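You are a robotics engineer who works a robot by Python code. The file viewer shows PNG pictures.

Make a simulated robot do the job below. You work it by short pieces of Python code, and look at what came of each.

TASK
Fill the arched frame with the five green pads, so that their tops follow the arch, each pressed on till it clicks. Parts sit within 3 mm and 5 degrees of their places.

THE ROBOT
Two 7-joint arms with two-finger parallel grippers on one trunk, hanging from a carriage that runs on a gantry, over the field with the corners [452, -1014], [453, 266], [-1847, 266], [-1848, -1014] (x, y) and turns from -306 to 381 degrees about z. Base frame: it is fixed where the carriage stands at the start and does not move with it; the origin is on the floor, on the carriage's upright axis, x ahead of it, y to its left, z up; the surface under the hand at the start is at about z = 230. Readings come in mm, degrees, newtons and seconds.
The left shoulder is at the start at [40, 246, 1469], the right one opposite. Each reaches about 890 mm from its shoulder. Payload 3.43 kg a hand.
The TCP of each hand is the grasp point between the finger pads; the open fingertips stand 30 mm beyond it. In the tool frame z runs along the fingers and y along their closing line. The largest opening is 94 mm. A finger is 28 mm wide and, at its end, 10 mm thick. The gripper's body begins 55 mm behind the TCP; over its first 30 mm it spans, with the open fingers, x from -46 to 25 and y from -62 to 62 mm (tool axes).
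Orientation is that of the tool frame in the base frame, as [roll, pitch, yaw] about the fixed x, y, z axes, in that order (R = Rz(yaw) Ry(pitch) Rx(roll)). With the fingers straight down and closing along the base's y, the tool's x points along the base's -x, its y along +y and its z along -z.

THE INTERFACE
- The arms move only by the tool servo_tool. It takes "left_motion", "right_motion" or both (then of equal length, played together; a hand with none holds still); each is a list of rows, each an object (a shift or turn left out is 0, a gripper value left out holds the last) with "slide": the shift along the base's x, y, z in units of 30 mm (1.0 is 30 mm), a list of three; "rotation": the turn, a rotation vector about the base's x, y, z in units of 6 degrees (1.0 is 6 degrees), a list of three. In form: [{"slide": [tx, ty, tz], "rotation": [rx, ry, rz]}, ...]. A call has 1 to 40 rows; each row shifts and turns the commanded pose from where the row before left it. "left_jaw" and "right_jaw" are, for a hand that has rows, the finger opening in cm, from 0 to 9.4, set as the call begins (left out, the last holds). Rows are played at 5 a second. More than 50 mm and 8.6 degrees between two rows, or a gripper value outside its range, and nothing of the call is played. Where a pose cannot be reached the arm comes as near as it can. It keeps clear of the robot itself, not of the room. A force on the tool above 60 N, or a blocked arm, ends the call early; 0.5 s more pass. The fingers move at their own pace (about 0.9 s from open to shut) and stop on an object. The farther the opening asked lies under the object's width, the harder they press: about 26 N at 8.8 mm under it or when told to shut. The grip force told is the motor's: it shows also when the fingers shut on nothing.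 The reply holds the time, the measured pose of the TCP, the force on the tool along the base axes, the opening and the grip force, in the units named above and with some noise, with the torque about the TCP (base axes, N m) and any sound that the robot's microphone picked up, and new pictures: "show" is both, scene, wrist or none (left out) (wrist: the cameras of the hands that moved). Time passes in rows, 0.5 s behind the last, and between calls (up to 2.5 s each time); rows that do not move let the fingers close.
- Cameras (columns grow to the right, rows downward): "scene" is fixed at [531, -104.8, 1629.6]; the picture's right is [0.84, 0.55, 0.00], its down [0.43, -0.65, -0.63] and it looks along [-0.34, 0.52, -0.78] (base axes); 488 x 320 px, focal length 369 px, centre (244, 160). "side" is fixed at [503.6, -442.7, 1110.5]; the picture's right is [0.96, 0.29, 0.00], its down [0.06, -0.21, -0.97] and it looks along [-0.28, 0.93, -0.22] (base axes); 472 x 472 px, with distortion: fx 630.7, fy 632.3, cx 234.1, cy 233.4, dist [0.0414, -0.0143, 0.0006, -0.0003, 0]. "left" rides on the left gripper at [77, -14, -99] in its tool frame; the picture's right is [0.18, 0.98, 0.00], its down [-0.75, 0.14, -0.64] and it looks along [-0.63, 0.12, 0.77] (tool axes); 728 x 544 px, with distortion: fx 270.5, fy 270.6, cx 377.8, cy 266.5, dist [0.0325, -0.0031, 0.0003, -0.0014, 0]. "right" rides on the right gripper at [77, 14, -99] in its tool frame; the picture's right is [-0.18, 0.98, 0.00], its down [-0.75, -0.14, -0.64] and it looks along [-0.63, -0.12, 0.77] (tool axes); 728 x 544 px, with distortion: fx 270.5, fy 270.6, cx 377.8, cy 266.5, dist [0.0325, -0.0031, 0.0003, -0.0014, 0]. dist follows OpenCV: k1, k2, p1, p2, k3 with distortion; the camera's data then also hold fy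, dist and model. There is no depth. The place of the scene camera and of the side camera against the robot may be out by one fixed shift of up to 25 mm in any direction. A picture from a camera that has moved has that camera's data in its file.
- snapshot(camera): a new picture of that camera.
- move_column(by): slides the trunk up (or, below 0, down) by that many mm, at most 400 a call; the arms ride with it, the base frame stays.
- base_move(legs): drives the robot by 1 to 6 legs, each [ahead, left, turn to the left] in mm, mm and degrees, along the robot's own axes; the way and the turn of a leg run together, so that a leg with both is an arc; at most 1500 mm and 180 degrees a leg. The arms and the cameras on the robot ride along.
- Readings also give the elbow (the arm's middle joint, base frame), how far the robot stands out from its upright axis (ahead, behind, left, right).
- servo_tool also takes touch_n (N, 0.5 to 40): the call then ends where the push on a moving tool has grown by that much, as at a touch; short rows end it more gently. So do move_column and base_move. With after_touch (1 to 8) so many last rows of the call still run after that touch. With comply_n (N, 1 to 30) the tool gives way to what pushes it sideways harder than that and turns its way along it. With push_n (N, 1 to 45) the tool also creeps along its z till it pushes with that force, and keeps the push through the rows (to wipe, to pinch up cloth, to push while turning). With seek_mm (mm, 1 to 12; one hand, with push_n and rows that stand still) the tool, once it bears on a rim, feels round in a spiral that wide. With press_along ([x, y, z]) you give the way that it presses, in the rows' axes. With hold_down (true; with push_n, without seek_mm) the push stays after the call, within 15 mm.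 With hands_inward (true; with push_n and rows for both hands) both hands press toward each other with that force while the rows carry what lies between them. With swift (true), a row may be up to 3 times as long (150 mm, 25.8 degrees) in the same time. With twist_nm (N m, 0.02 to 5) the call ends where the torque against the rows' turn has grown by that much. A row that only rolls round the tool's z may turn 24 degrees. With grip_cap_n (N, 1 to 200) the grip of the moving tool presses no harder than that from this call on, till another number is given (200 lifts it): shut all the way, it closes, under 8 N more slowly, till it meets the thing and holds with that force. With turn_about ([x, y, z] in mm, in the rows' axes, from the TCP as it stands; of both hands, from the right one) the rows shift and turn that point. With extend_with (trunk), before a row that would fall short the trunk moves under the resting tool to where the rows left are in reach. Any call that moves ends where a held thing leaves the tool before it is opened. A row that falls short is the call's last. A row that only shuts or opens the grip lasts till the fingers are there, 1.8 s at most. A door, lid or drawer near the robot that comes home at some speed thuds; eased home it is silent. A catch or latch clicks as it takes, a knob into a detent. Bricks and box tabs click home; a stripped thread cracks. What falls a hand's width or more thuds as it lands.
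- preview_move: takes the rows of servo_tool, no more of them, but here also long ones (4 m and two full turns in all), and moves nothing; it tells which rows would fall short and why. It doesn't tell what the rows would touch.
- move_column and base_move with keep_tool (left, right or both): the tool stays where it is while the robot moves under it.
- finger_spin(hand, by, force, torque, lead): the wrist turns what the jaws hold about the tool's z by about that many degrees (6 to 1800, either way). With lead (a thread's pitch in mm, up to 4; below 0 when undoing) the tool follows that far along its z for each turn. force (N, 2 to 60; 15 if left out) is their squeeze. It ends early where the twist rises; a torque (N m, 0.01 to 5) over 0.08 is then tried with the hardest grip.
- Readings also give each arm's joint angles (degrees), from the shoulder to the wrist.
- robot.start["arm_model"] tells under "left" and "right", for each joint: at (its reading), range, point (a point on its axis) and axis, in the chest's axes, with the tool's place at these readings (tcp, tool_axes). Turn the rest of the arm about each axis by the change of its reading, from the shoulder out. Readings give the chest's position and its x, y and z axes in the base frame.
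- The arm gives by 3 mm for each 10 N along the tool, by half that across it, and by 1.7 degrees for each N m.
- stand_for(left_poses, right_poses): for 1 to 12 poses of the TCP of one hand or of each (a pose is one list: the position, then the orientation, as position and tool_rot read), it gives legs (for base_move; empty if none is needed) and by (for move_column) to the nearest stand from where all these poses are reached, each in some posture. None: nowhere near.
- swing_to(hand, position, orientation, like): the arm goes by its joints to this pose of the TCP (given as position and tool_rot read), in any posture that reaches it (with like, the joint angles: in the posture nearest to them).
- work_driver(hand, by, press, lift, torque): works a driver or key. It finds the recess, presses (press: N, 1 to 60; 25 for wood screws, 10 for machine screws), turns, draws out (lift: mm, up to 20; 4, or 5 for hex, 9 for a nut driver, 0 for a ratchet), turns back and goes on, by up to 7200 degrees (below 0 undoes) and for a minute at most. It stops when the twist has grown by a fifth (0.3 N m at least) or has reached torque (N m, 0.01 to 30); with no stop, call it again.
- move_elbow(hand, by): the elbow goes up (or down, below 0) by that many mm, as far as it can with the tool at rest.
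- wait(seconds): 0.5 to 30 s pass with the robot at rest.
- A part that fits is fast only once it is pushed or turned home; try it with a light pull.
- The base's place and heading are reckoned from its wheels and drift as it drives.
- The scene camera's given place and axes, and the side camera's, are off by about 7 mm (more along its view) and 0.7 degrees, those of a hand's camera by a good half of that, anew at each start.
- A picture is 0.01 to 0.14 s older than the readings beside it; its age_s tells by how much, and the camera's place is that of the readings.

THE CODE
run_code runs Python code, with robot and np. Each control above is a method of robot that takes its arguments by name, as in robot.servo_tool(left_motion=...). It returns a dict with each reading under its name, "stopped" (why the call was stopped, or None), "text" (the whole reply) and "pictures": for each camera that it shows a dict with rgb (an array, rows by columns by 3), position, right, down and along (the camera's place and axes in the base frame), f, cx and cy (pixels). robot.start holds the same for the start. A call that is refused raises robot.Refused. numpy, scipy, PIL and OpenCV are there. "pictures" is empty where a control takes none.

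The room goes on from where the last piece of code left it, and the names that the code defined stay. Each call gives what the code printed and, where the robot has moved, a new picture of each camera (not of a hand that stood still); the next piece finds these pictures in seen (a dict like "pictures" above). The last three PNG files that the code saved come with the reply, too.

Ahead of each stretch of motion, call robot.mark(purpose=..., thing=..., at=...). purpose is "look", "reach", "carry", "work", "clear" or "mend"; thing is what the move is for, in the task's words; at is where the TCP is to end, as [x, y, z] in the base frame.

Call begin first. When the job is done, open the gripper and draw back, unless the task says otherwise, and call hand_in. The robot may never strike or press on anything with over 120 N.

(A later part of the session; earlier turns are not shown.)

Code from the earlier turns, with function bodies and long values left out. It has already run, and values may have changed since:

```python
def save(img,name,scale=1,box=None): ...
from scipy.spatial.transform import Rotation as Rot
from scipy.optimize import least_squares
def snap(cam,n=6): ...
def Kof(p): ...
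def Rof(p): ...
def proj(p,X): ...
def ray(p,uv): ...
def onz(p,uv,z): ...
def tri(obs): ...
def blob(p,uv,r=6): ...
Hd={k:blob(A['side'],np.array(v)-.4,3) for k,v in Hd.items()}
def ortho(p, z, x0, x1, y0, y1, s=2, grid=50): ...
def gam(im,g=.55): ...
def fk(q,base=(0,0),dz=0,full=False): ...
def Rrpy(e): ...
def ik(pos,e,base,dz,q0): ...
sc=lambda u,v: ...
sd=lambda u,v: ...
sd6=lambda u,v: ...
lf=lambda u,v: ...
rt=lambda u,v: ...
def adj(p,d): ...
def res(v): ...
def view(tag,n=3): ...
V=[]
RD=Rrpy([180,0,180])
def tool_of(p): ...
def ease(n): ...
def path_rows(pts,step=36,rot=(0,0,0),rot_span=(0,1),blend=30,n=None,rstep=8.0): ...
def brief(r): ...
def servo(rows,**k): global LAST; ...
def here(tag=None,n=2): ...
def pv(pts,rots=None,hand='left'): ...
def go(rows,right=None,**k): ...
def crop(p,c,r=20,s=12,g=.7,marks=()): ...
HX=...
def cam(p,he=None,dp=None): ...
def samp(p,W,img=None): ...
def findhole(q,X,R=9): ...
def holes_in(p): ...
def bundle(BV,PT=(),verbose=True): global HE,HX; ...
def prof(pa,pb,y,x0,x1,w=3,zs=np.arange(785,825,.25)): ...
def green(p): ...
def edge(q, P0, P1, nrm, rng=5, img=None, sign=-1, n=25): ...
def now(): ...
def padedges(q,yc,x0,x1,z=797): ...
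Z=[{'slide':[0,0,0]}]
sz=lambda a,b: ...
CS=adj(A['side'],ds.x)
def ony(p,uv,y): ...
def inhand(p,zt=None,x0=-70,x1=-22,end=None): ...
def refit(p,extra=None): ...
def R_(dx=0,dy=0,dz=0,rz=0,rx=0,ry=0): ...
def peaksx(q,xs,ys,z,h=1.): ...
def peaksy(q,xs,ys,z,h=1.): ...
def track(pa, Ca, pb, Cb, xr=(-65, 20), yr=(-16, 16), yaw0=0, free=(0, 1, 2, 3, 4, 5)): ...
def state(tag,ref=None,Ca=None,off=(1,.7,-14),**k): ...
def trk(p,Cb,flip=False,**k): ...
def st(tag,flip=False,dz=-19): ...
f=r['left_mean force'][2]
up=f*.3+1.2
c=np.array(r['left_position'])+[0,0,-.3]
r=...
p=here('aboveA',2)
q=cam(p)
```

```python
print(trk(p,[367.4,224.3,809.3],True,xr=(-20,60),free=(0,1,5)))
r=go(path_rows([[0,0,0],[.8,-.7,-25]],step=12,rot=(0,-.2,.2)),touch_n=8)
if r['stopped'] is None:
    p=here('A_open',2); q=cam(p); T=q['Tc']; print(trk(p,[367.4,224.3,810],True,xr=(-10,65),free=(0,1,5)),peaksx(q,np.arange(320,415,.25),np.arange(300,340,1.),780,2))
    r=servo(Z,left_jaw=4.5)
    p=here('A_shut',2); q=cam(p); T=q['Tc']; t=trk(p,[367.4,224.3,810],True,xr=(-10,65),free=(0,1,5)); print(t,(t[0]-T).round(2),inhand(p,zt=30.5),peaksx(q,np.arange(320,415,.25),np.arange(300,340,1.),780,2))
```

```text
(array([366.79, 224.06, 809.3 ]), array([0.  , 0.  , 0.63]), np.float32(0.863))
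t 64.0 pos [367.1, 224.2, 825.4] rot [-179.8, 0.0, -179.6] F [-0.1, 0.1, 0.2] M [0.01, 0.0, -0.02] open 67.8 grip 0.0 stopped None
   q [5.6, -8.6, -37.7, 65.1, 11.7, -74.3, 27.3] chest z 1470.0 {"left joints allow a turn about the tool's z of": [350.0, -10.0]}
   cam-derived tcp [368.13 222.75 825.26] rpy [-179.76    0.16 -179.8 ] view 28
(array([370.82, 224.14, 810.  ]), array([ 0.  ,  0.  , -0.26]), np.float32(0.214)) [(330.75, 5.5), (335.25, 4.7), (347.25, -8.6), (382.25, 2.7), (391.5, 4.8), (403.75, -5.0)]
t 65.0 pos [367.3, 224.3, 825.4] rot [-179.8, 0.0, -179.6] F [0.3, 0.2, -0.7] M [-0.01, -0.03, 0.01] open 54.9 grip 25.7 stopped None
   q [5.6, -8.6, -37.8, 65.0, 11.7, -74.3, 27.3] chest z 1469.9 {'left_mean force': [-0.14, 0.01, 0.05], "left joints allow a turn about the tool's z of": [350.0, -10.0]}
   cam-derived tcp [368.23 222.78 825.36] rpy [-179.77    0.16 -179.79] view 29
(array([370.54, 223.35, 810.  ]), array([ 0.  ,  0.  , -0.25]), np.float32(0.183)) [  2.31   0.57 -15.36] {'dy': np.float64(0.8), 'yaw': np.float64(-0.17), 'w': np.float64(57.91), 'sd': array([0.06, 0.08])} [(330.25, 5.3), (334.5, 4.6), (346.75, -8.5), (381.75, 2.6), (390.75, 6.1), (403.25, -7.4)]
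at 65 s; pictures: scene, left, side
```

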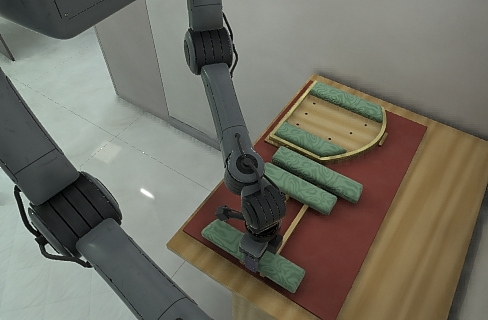

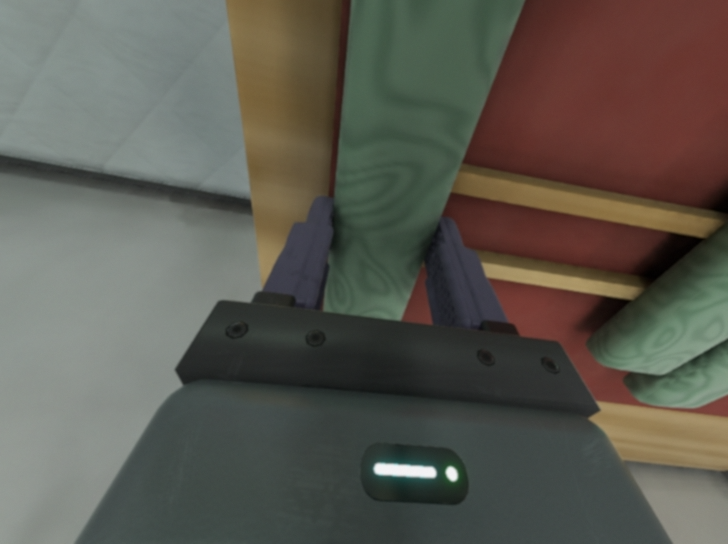

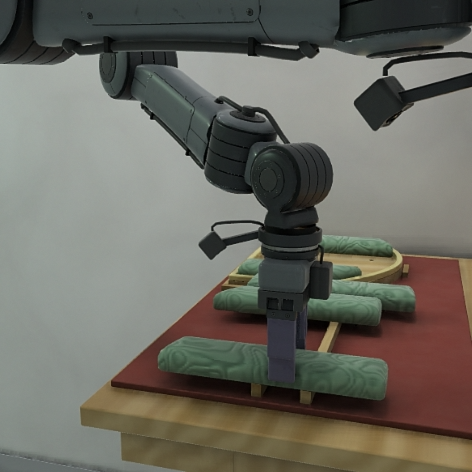

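```python
def refit(p,sp=.6):
    for it in range(2):
        holes_in(p); js=list(p['H'])
        if js:
            uv=np.array([p['H'][j] for j in js])
            s=least_squares(lambda d:np.r_[((proj(cam(p,dp=d),HX[js])-uv)/.2).ravel(),d[:2]/sp,d[2]/.7,d[3:]/.07],np.zeros(6),loss='soft_l1'); p['dp']=s.x
            print('   dp',s.x.round(2),'res',np.abs(s.fun[:-6]*.2).max().round(2))
    q=cam(p); R0=RD if q['Rc'][0,0]<0 else Rrpy([180,0,0])
    print('   fitted tcp',q['Tc'].round(2),'tilt/yaw',Rot.from_matrix(q['Rc']@R0.T).as_rotvec(degrees=True).round(2)); return q
print(trk(V[-1],[368,223.5,810],True,xr=(-5,65),free=(0,1,5),yr=(-14,14)))
robot.mark(purpose="carry",thing="middle green pad",at=[314.3,729,825.4])
c=np.array([367.5,223.8,825.3])
r=go(path_rows([c,c+[0,0,72],[314.3,729,897],[314.3,729,848]],step=38,blend=22,rot=(0,0,180),rot_span=(.1,.91),rstep=8.4))
p=here('A_low',3); q=refit(p,2); T=q['Tc']; t=trk(p,T+[0,-.7,-16],False,xr=(-5,65),free=(0,1,5)); print(t,(t[0]-T).round(2))
save(ortho(q,T[2]-28.5,200,430,600,860,5,grid=10),'a.png')
sv=snap('side',3); u=proj(CS,[330,729,800])[0].astype(int)
save(gam(sv['flt'],.8),'b.png',9,(u[0]-85,u[1]-35,u[0]+85,u[1]+45))
```

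```text
(array([371.09, 224.21, 810.  ]), array([ 0.  ,  0.  , -1.35]), np.float32(0.202))
t 72.4 pos [314.2, 730.5, 849.2] rot [-179.8, 0.1, 0.2] F [-1.3, 0.7, -1.1] M [0.01, 0.01, 0.01] open 54.9 grip 25.5 stopped None
   q [10.0, -8.0, 46.1, 78.7, 52.5, -73.5, 83.4] chest z 1470.1 {"left joints allow a turn about the tool's z of": [360.0, -170.0]}
   cam-derived tcp [313.27 729.76 849.59] rpy [-179.62    0.21    0.15] view 30
A_low ['t1'] [np.float64(8.2)]
   dp [ 4.78 -0.6  -0.04 -0.   -0.    0.  ] res 0.01
A_low ['t1'] [np.float64(8.2)]
   dp [ 4.78 -0.6  -0.04 -0.   -0.    0.  ] res 0.01
   fitted tcp [318.05 729.16 849.55] tilt/yaw [0.38 0.21 0.15]
(array([316.93, 728.33, 833.55]), array([ 0.  ,  0.  , -0.67]), np.float32(0.762)) [ -1.12  -0.83 -16.  ]
at 72 s; pictures: scene, left, side, a.png, b.png
```

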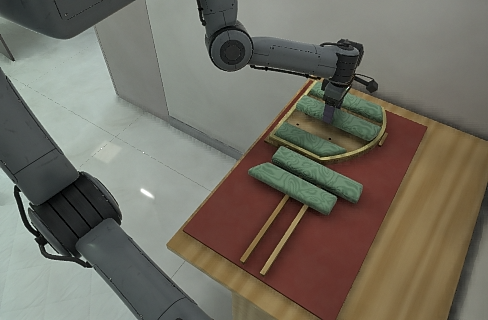

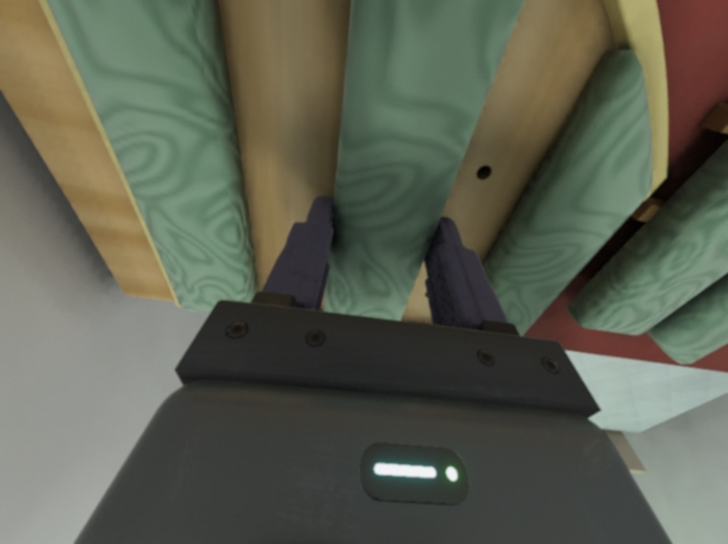

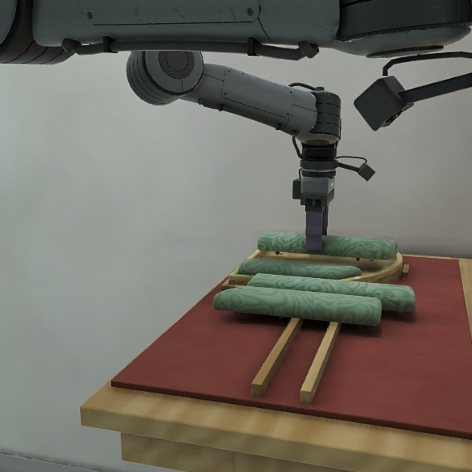

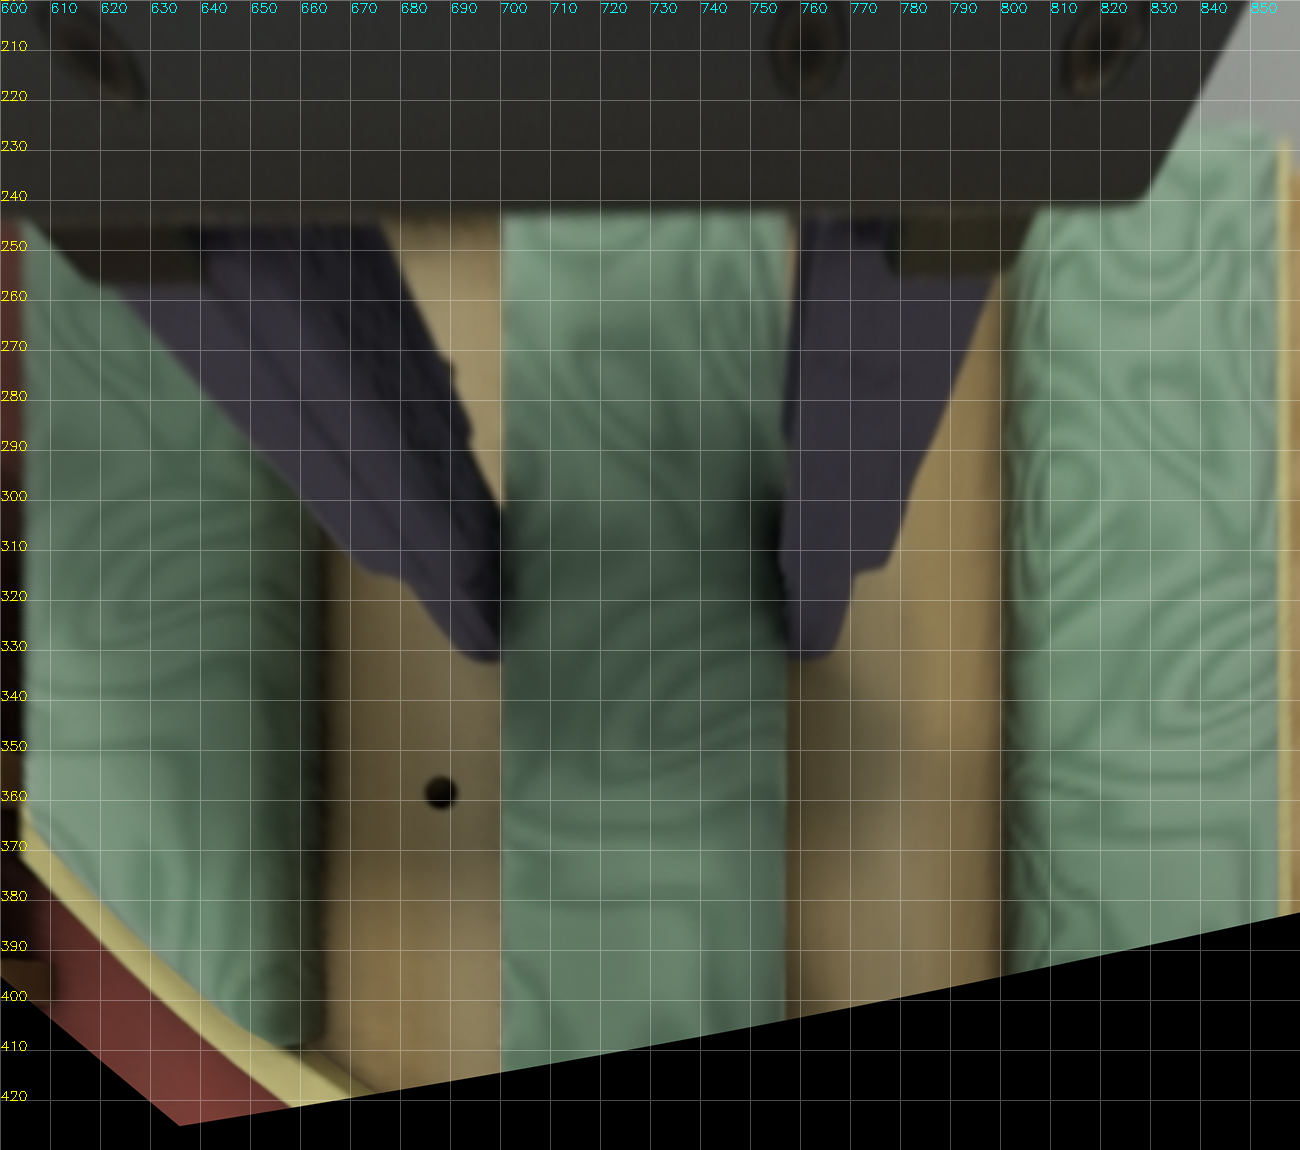

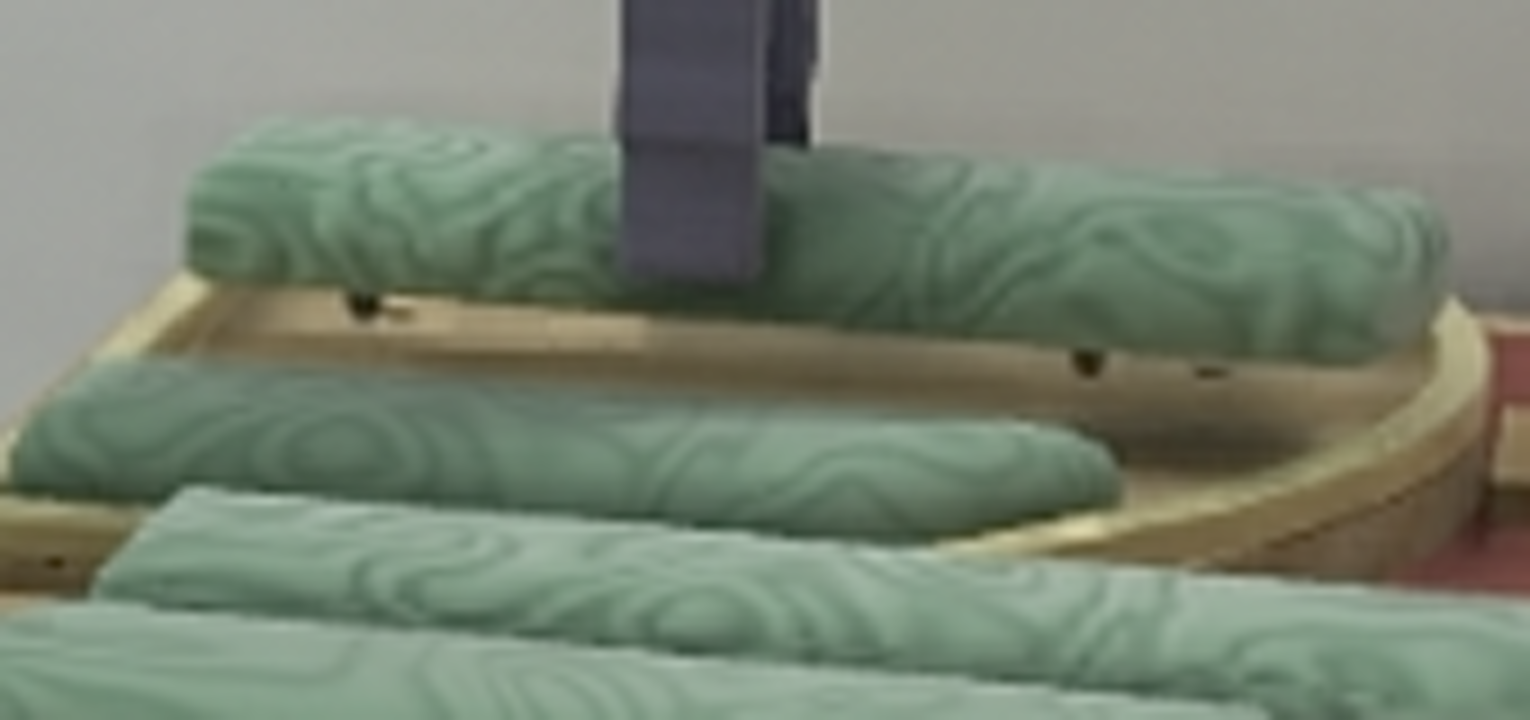

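```python
s9=lambda a,b:np.array([(a+.5)/9-.5+u[0]-85,(b+.5)/9-.5+u[1]-35])
print('pins',ony(CS,s9(364,322),728.6).round(1),ony(CS,s9(1089,378),728.6).round(1),'holes',HX[2].round(1),HX[7].round(1))
print('t3 now',blob(sv,s9(1210,372),2),'before',Hd['t3'], 'model',proj(CS,HX[8]))
print('b2,t2 seen at start',ony(CS,Hd['b2'],728.6).round(1),ony(CS,Hd['t2'],728.6).round(1))
q=cam(V[-1]); T=q['Tc']
print(padedges(q,728.5,340,395,T[2]-28.5))
print('B seated',trk(V[-1],[301.8,844.5,810.7],False,xr=(-45,55),yr=(-13,13),free=(0,1,5)))
```

```text
pins [241.  728.6 793.6] [395.6 728.6 793.4] holes [236.8 728.6 781.6] [391.7 728.6 781.6]
t3 now [371.09908672 259.80776262] before [371.43576889 260.        ] model [[371.38611596 259.82198537]]
b2,t2 seen at start [237.  728.6 781.9] [391.9 728.6 781.4]
[[700.8   -1.53   1.11]
 [757.05  -0.38   0.07]]
B seated (array([299.83, 843.16, 810.7 ]), array([0.  , 0.  , 0.37]), np.float32(0.859))
at 72 s; pictures: none, as the robot has not moved
```

```python
def st(tag,flip=False,dz=-19,turned=False,**k):
    p=view(tag,2); p['T'],p['Rt']=tool_of(p)
    if turned: p['dp']=np.array([4,0,0,0,0,0.])
    q=refit(p,3 if turned else .6); T=q['Tc']; t=trk(p,T+[0,-.7 if turned else .7,dz],flip,**k); print('   pad',t,(t[0]-T).round(2)); return p
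r=servo([R_(-2.4,-.1,-3),R_(-1.4,-.1,-4)])
kw=dict(turned=True,dz=-16,xr=(-5,65),free=(0,1,5))
p=st('A_low2',**kw); T=now(); ex,ey=314.25-T[0],729.1-T[1]; print(ex,ey)
if abs(ex)<2 and abs(ey)<2:
    r=servo([R_(ex*.8,ey*.8,-3),R_(dz=-3),R_(dz=-3)]+[R_(dz=-2)]*7,touch_n=8)
    p=st('A_touch',**kw)
```

```text
t 73.3 pos [310.1, 727.5, 841.6] rot [-179.8, 0.2, 0.2] F [0.3, -0.5, -1.7] M [-0.01, 0.01, 0.02] open 54.9 grip 25.9 stopped None
   q [10.4, -8.8, 48.1, 77.9, 50.6, -71.9, 83.6] chest z 1470.1 {"left joints allow a turn about the tool's z of": [360.0, -170.0]}
A_low2 ['t1'] [np.float64(8.3)]
   dp [ 3.5  -1.21 -0.01 -0.   -0.    0.  ] res 0.0
A_low2 ['t1'] [np.float64(8.3)]
   dp [ 3.5  -1.21 -0.01 -0.   -0.    0.  ] res 0.0
   fitted tcp [313.43 727.19 839.98] tilt/yaw [0.29 0.27 0.  ]
   pad (array([312.3 , 726.33, 823.98]), array([ 0.  ,  0.  , -0.94]), np.float32(0.76)) [ -1.13  -0.86 -16.  ]
0.8174161274773724 1.9092973452460456
t 74.7 pos [310.7, 730.1, 837.7] rot [-179.7, 0.4, 0.0] F [-0.7, -1.5, 2.0] M [-0.01, 0.16, -0.01] open 54.9 grip 25.7 stopped stopped in row 4 (left hand): the force on the tool changed by as much as was asked; the commanded pose now lies on the row's line, as far along as the tool got
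   q [11.0, -8.6, 49.0, 76.6, 49.6, -71.0, 83.8] chest z 1470.1 {"left joints allow a turn about the tool's z of": [360.0, -170.0], 'stopped in row 4 (left hand)': "the force on the tool changed by as much as was asked; the commanded pose now lies on the row's line, as far along as the tool got"}
A_touch ['t1'] [np.float64(8.4)]
   dp [ 3.76  1.26 -0.07  0.   -0.    0.  ] res 0.01
A_touch ['t1'] [np.float64(8.3)]
   dp [ 3.76  1.26 -0.07  0.   -0.    0.  ] res 0.01
   fitted tcp [314.83 730.73 836.82] tilt/yaw [0.39 0.36 0.01]
   pad (array([313.73, 729.85, 820.82]), array([ 0.  ,  0.  , -0.72]), np.float32(0.757)) [ -1.1   -0.88 -16.  ]
at 75 s; pictures: scene, left, side
```

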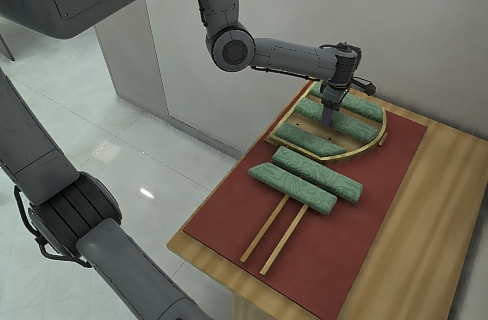

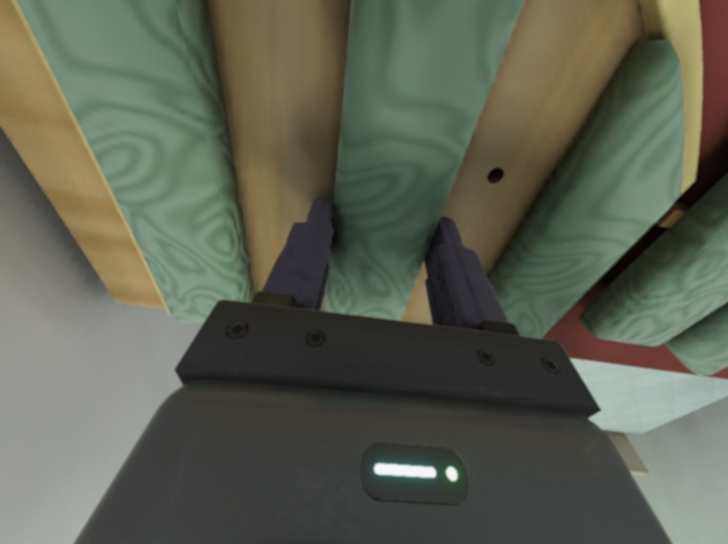

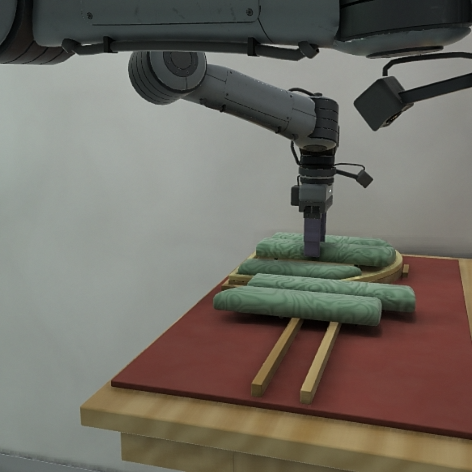

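```python
r=servo([R_(-.3,-1.2,0.3),R_(dz=-1.5)]+[R_(dz=-2)]*8,touch_n=12)
p=st('A_touch2',**kw)
```

```text
t 77.2 pos [311.1, 728.5, 825.4] rot [-179.8, -0.1, 0.4] F [-0.2, 0.0, 2.0] M [0.01, 0.04, -0.08] open 54.9 grip 25.9 stopped stopped in row 10 (left hand): the force on the tool changed by as much as was asked; the commanded pose now lies on the row's line, as far along as the tool got
   q [12.1, -9.4, 51.9, 75.0, 46.7, -68.7, 84.5] chest z 1470.1 {"left joints allow a turn about the tool's z of": [360.0, -170.0], 'heard': 'snap', 'stopped in row 10 (left hand)': "the force on the tool changed by as much as was asked; the commanded pose now lies on the row's line, as far along as the tool got"}
A_touch2 ['t1'] [np.float64(8.3)]
   dp [ 4.19 -1.74 -0.   -0.   -0.    0.  ] res 0.0
A_touch2 ['t1'] [np.float64(8.3)]
   dp [ 4.19 -1.74 -0.   -0.   -0.    0.  ] res 0.0
   fitted tcp [313.96 728.6  825.49] tilt/yaw [0.2  0.03 0.08]
   pad (array([312.84, 727.6 , 809.49]), array([ 0. ,  0. , -0.5]), np.float32(0.752)) [ -1.12  -1.   -16.  ]
at 77 s; pictures: scene, left, side
```

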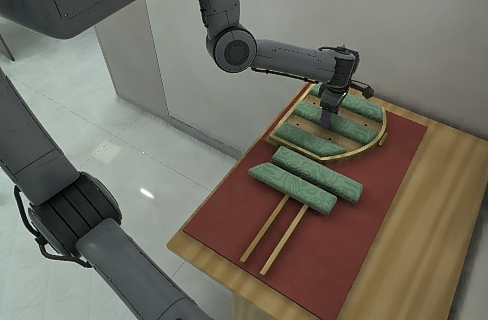

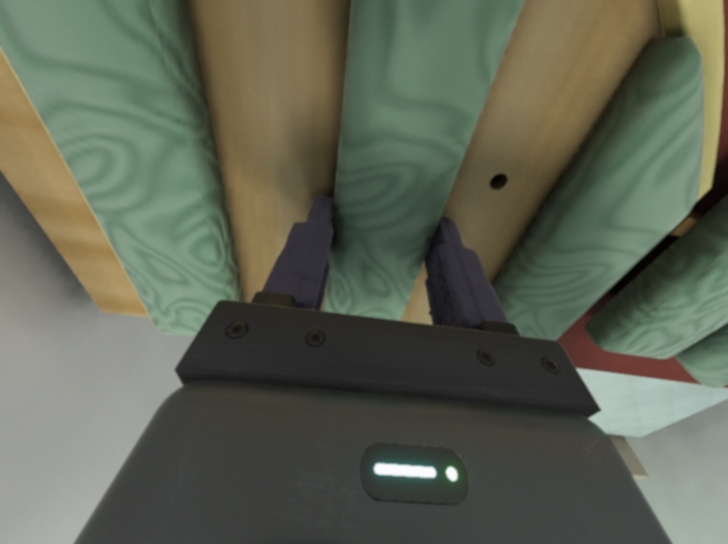

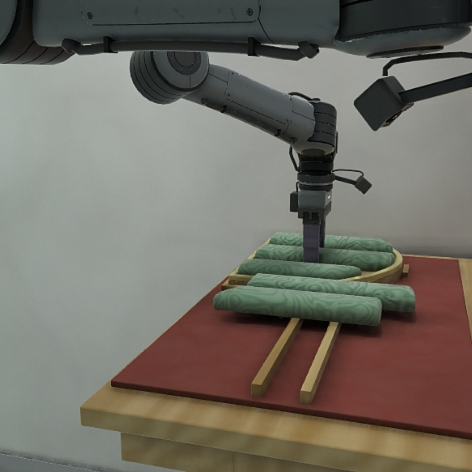

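```python
robot.mark(purpose="work",thing="middle green pad",at=[311,728.5,826])
r=servo([R_(dz=1.2),R_(dz=1.0)]+Z*3)
print(r.get('heard'))
if not r.get('heard') and r['left_mean force'][2]<-2:
    robot.mark(purpose="clear",thing="middle green pad",at=[311,728.5,865])
    r=servo([R_(dz=-1.2)],left_jaw=6.3)
    c=np.array(r['left_position'])
    robot.mark(purpose="reach",thing="second-shortest green pad",at=[364.3,447.3,830])
    r=go(path_rows([c,c+[0,0,48],[364.3,447.3,876],[364.3,447.3,853]],step=36,blend=20,rot=(-.2,0,0),rot_span=(.1,.9)))
    p=here('aboveD',2); p['dp']=np.array([4,0,0,0,0,0.]); q=cam(p); print(q['Tc'])
    print(trk(p,[367.8,447,810],True,free=(0,1,5)),padedges(q,447,390,445),peaksx(q,np.arange(320,415,.25),np.arange(350,380,1.),780,2))
    E=edge(q,[458,432,797],[458,462,797],[1,0,0],4); print(len(E),np.median(E[:,0]))
```

```text
t 78.2 pos [310.3, 728.3, 827.3] rot [-179.9, 0.0, 0.4] F [-0.9, -0.9, -1.5] M [-0.04, 0.04, 0.05] open 54.9 grip 25.7 stopped None
   q [12.0, -9.2, 51.4, 75.3, 47.4, -69.2, 84.3] chest z 1470.2 {'left_mean force': [0.06, -1.38, -1.34], "left joints allow a turn about the tool's z of": [360.0, -170.0], 'heard': 'pop'}
pop
at 78 s; pictures: scene, side
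```

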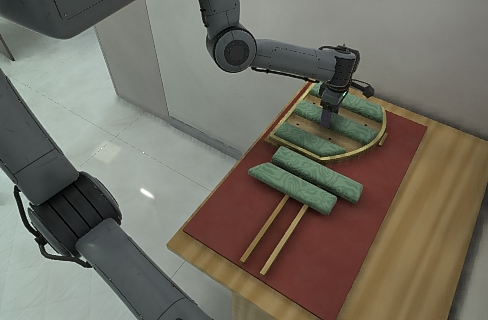

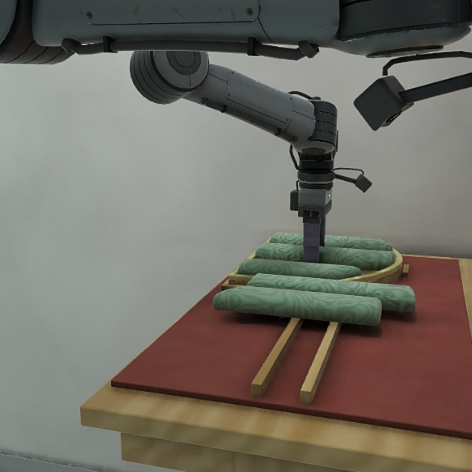

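```python
robot.mark(purpose="mend",thing="middle green pad",at=[311,728.5,825.4])
r=servo([R_(.3,0,4),R_(dz=5),R_(dz=4),R_(),R_(dz=-3),R_(dz=-4),R_(dz=-3)]+[R_(dz=-2)]*5,touch_n=12)
p=st('A_touch3',**kw)
if now()[2]<827:
    r=servo([R_(dz=-3)]*2+Z*3)
    p=st('A_press3',**kw)
```

```text
t 81.2 pos [309.3, 729.1, 826.4] rot [-179.8, -0.1, 0.4] F [0.6, 0.3, -0.1] M [-0.02, -0.02, 0.01] open 54.9 grip 26.1 stopped stopped in row 12 (left hand): the force on the tool changed by as much as was asked; the commanded pose now lies on the row's line, as far along as the tool got
   q [12.3, -9.5, 52.1, 74.9, 47.0, -68.5, 84.0] chest z 1470.0 {"left joints allow a turn about the tool's z of": [360.0, -170.0], 'heard': 'snap', 'stopped in row 12 (left hand)': "the force on the tool changed by as much as was asked; the commanded pose now lies on the row's line, as far along as the tool got"}
A_touch3 ['t1'] [np.float64(8.3)]
   dp [ 5.2  -1.45 -0.01 -0.   -0.    0.  ] res 0.0
A_touch3 ['t1'] [np.float64(8.3)]
   dp [ 5.2  -1.45 -0.01 -0.   -0.    0.  ] res 0.0
   fitted tcp [313.86 728.45 825.23] tilt/yaw [ 0.21 -0.01  0.2 ]
   pad (array([312.75, 727.47, 809.23]), array([ 0.  ,  0.  , -0.47]), np.float32(0.752)) [ -1.11  -0.98 -16.  ]
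t 82.3 pos [309.3, 729.1, 826.4] rot [-179.9, -0.1, 0.4] F [-5.9, -7.3, 16.7] M [-0.05, 0.09, 0.01] open 54.9 grip 25.8 stopped None
   q [12.4, -9.4, 52.2, 74.8, 47.0, -68.5, 84.0] chest z 1470.2 {'left_mean force': [-5.64, -7.22, 17.9], "left joints allow a turn about the tool's z of": [360.0, -170.0]}
A_press3 ['t1'] [np.float64(8.3)]
   dp [ 5.23 -1.5  -0.01 -0.   -0.    0.  ] res 0.0
A_press3 ['t1'] [np.float64(8.3)]
   dp [ 5.23 -1.5  -0.01 -0.   -0.    0.  ] res 0.0
   fitted tcp [313.87 728.53 825.26] tilt/yaw [0.16 0.   0.19]
   pad (array([312.75, 727.48, 809.26]), array([ 0.  ,  0.  , -0.39]), np.float32(0.755)) [ -1.12  -1.05 -16.  ]
at 82 s; pictures: scene, side
```

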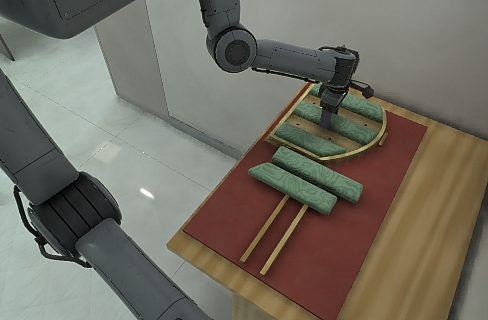

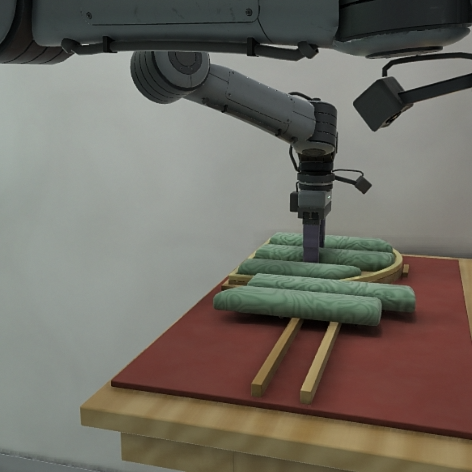

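```python
robot.mark(purpose="work",thing="middle green pad",at=[310,728.5,826])
r=servo([R_(dz=2.2),R_(dz=1.8),R_(dz=1.2),R_(dz=.6)]+Z*2)
for i in range(4):
    f=r['left_mean force'][2]
    if r.get('heard') or f<-3.2: break
    d=min(.8,max(.3,(f+3.8)*.25))
    r=servo([R_(dz=d/2)]*2+Z*3)
p=st('A_pull',**kw)
```

```text
t 83.6 pos [309.3, 729.1, 826.4] rot [-179.9, 0.0, 0.4] F [-1.8, -0.4, 1.5] M [-0.05, 0.01, 0.06] open 54.9 grip 25.9 stopped None
   q [12.4, -9.4, 52.2, 74.8, 47.1, -68.5, 83.9] chest z 1470.1 {'left_mean force': [-2.06, -1.2, 0.67], "left joints allow a turn about the tool's z of": [360.0, -170.0]}
t 84.7 pos [309.3, 729.1, 826.4] rot [-179.9, -0.1, 0.4] F [-1.3, -0.4, -3.5] M [-0.07, -0.01, 0.11] open 54.9 grip 26.0 stopped None
   q [12.4, -9.4, 52.2, 74.8, 47.1, -68.5, 83.9] chest z 1470.1 {'left_mean force': [-1.13, -0.31, -2.49], "left joints allow a turn about the tool's z of": [360.0, -170.0]}
t 85.8 pos [309.3, 729.1, 826.4] rot [-179.9, 0.0, 0.4] F [-1.6, -0.2, -6.2] M [-0.07, 0.01, 0.1] open 54.9 grip 26.9 stopped None
   q [12.4, -9.4, 52.2, 74.8, 47.1, -68.5, 83.9] chest z 1470.1 {'left_mean force': [-0.79, 0.48, -6.29], "left joints allow a turn about the tool's z of": [360.0, -170.0]}
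A_pull ['t1'] [np.float64(8.3)]
   dp [ 5.24 -1.47 -0.01 -0.   -0.    0.  ] res 0.0
A_pull ['t1'] [np.float64(8.3)]
   dp [ 5.24 -1.47 -0.01 -0.   -0.    0.  ] res 0.0
   fitted tcp [313.87 728.49 825.26] tilt/yaw [0.18 0.01 0.18]
   pad (array([312.75, 727.49, 809.26]), array([ 0.  ,  0.  , -0.44]), np.float32(0.754)) [ -1.12  -1.   -16.  ]
at 86 s; pictures: scene, side
```

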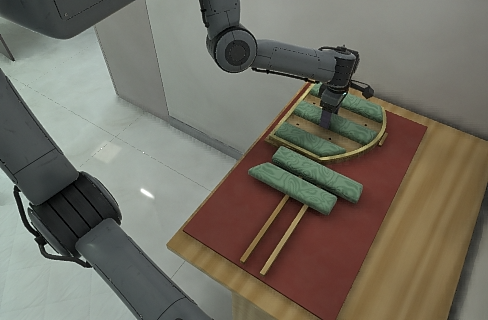

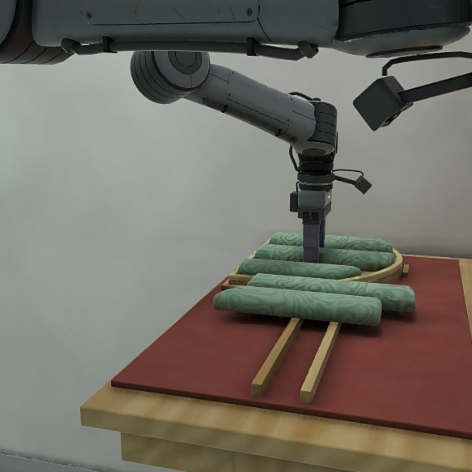

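```python
robot.mark(purpose="clear",thing="middle green pad",at=[310,728.5,865])
r=servo([R_(dz=-1.0)],left_jaw=6.3)
if not r.get('heard'):
    c=np.array([313.9,728.5,825.5])
    robot.mark(purpose="reach",thing="second-shortest green pad",at=[364,447.3,830])
    r=go(path_rows([c,c+[0,0,48],[367.8,447.1,876],[367.8,447.1,853]],step=36,blend=20,rot=(-.2,0,0),rot_span=(.1,.9)))
    p=here('aboveD',2); p['dp']=np.array([4.4,-1,0,0,0,0.]); q=cam(p); print(q['Tc'])
    print(trk(p,[367.8,447,810],True,free=(0,1,5)),padedges(q,447,390,445),peaksx(q,np.arange(320,415,.25),np.arange(350,380,1.),780,2))
    E=edge(q,[458,432,797],[458,462,797],[1,0,0],4); print(len(E),np.median(E[:,0]))
```

```text
t 86.8 pos [309.7, 729.7, 825.7] rot [-179.8, -0.1, 0.4] F [0.5, -0.3, -0.1] M [-0.01, -0.01, 0.02] open 62.7 grip 0.0 stopped None
   q [12.5, -9.3, 52.1, 74.8, 47.2, -68.6, 83.9] chest z 1470.2 {"left joints allow a turn about the tool's z of": [360.0, -170.0]}
t 90.5 pos [364.0, 447.6, 852.7] rot [-179.9, 0.0, 0.4] F [-0.1, 0.0, -0.7] M [0.0, 0.01, 0.03] open 62.7 grip 0.0 stopped None
   q [-6.0, -9.2, -7.3, 86.0, 48.6, -76.7, 138.7] chest z 1470.4 {"left joints allow a turn about the tool's z of": [360.0, -10.0]}
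   cam-derived tcp [363.71 446.89 853.48] rpy [-179.91    0.08    0.2 ] view 37
[368.11152652 445.89390617 853.48393077]
(array([367.87, 444.19, 810.  ]), array([0. , 0. , 0.2]), np.float32(0.867)) [[415.75   0.06   0.09]
 [472.57  -0.21   0.08]] [(345.0, -3.2), (389.25, 11.3), (401.25, -8.9), (405.0, -3.5)]
7 457.4
at 90 s; pictures: scene, left, side
```

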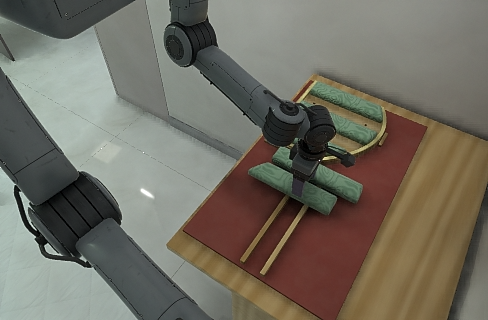

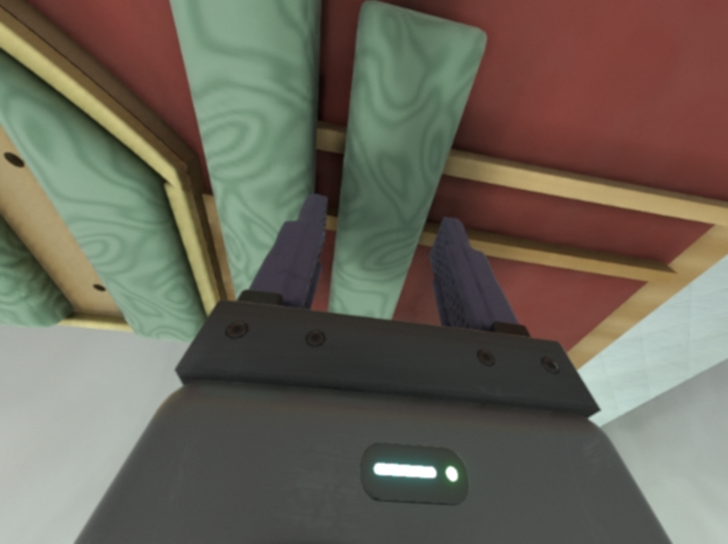

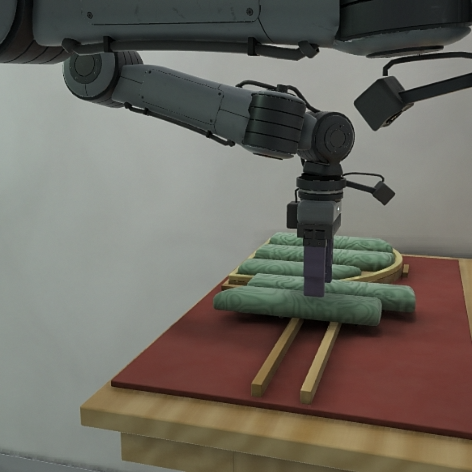

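```python
r=go(path_rows([[0,0,0],[0,-1,-23]],step=12,rot=(0,0,-.15)),touch_n=8)
p=here('D_open',2); p['dp']=np.array([4.4,0,0,0,0,0.]); q=cam(p); T=q['Tc']; t=trk(p,[367.8,T[1]-.7,810],True); print(t,(t[0]-T).round(2))
zz=(p['T'][2]+r['left_position'][2]-.3)/2; print('z',zz)
if r['stopped'] is None and 828.8<zz<831.6:
    r=servo(Z,left_jaw=4.6)
    p=here('D_shut',2); p['dp']=np.array([4.4,0,0,0,0,0.]); q=cam(p); T=q['Tc']; t=trk(p,[367.8,T[1]-.7,810],True); print(t,(t[0]-T).round(2))
```

```text
t 92.1 pos [363.7, 446.3, 829.5] rot [-179.9, 0.0, 0.4] F [0.0, -0.6, 0.4] M [0.03, -0.01, 0.0] open 62.7 grip 0.0 stopped None
   q [-6.0, -10.2, -4.2, 82.3, 39.8, -73.2, 144.7] chest z 1470.3 {"left joints allow a turn about the tool's z of": [360.0, 0.0]}
   cam-derived tcp [362.09 448.18 828.67] rpy [-179.87    0.08    0.12] view 38
(array([365.92, 447.2 , 808.24]), array([-0.99, -0.51,  0.3 ]), np.float32(0.78)) [ -0.57  -0.98 -20.43]
z 828.9359285088793
t 92.9 pos [363.9, 446.5, 829.5] rot [179.8, 0.4, 0.3] F [0.3, 0.4, -0.1] M [0.0, 0.0, -0.01] open 54.7 grip 23.6 stopped None
   q [-5.8, -10.2, -4.0, 82.1, 39.7, -73.7, 144.6] chest z 1470.3 {'left_mean force': [-0.03, 0.19, -0.12], "left joints allow a turn about the tool's z of": [360.0, 0.0]}
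   cam-derived tcp [364.89 448.41 829.75] rpy [179.83   0.38   0.15] view 39
(array([366.21, 446.64, 805.48]), array([-1.22,  1.37, -0.05]), np.float32(0.766)) [ -3.08  -1.77 -24.27]
at 93 s; pictures: scene, left, side
```

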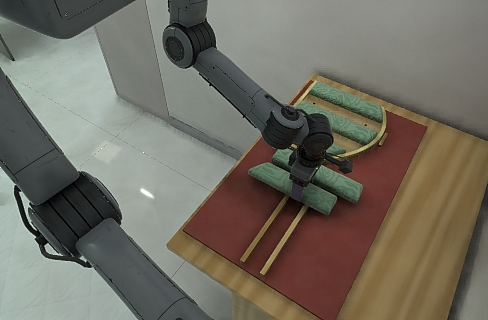

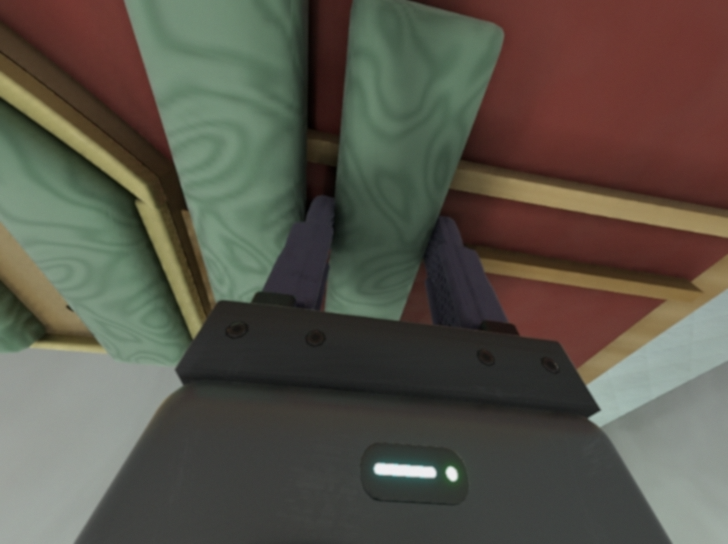

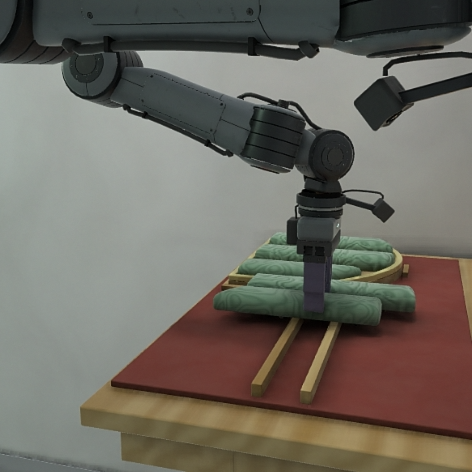

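```python
def carry_rows(dxy,up,down,rz=0,m=25,tilt=(0,0)):
    zu=np.array([8,18,22,14,7,3.]); zu*=up/zu.sum(); zd=np.array([3,7,12,14,9,3.]); zd*=down/zd.sum()
    w=np.minimum(1,np.minimum(np.arange(m)+.5,m-np.arange(m)-.5)/3); w/=w.sum(); N=3+m+4
    D=np.zeros((N,6)); D[:6,2]+=zu; D[-6:,2]-=zd; D[3:3+m,0]=w*dxy[0]; D[3:3+m,1]=w*dxy[1]; D[3:3+m,3]=w*rz
    D[-4:,4]=tilt[0]/4; D[-4:,5]=tilt[1]/4
    return [R_(*d) for d in D]
robot.mark(purpose="carry",thing="second-shortest green pad",at=[291.2,669.9,839])
r=go(carry_rows((291.2-363.8,669.9-446.5),72,48,-180))
p=here('D_low',3); q=refit(p); T=q['Tc']
t=trk(p,T+[0,.7,-20]); print(t,(t[0]-T).round(2),inhand(p,zt=32.5,end=-89.5))
print('C',trk(p,[281.8,612.6,810.7],False,xr=(-40,40),yr=(-13,13),free=(0,1,5)))
print('A',trk(p,[314.3,728.6,810.7],False,xr=(-70,-20),yr=(-13,13),free=(0,1,5)))
save(ortho(q,T[2]-32.5,180,400,550,800,5,grid=10),'a.png')
sv=snap('side',3); u=proj(CS,[330,700,800])[0].astype(int)
save(gam(sv['flt'],.8),'b.png',9,(u[0]-85,u[1]-35,u[0]+85,u[1]+45))
```

```text
t 99.7 pos [291.3, 670.1, 856.0] rot [179.9, 0.1, -179.7] F [-0.6, -0.8, -1.4] M [-0.01, 0.03, 0.0] open 54.7 grip 23.3 stopped None
   q [-12.3, 0.7, 34.4, 91.2, -41.0, -78.6, 6.9] chest z 1470.1 {"left joints allow a turn about the tool's z of": [260.0, -180.0]}
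   cam-derived tcp [290.67 670.67 855.11] rpy [ 179.88    0.14 -179.73] view 40
D_low ['b3'] [np.float64(8.5)]
   dp [ 1.83  0.3   0.46  0.01 -0.01 -0.02] res 0.04
D_low ['b3'] [np.float64(8.6)]
   dp [ 1.83  0.3   0.46  0.01 -0.01 -0.02] res 0.04
   fitted tcp [292.5  670.98 855.58] tilt/yaw [ 0.14 -0.14  0.25]
(array([293.18, 671.84, 834.59]), array([-4.36, -2.59, -0.78]), np.float32(0.737)) [  0.68   0.86 -20.99] {'dy': np.float64(0.64), 'yaw': np.float64(0.1), 'w': np.float64(57.04), 'sd': array([0.04, 0.05]), 'end': np.float64(-89.8)}
C (array([281. , 613.6, 810.7]), array([0. , 0. , 1.8]), np.float32(0.291))
A (array([313.48, 727.97, 810.7 ]), array([ 0.  ,  0.  , -0.48]), np.float32(0.655))
at 100 s; pictures: scene, left, side, a.png, b.png
```

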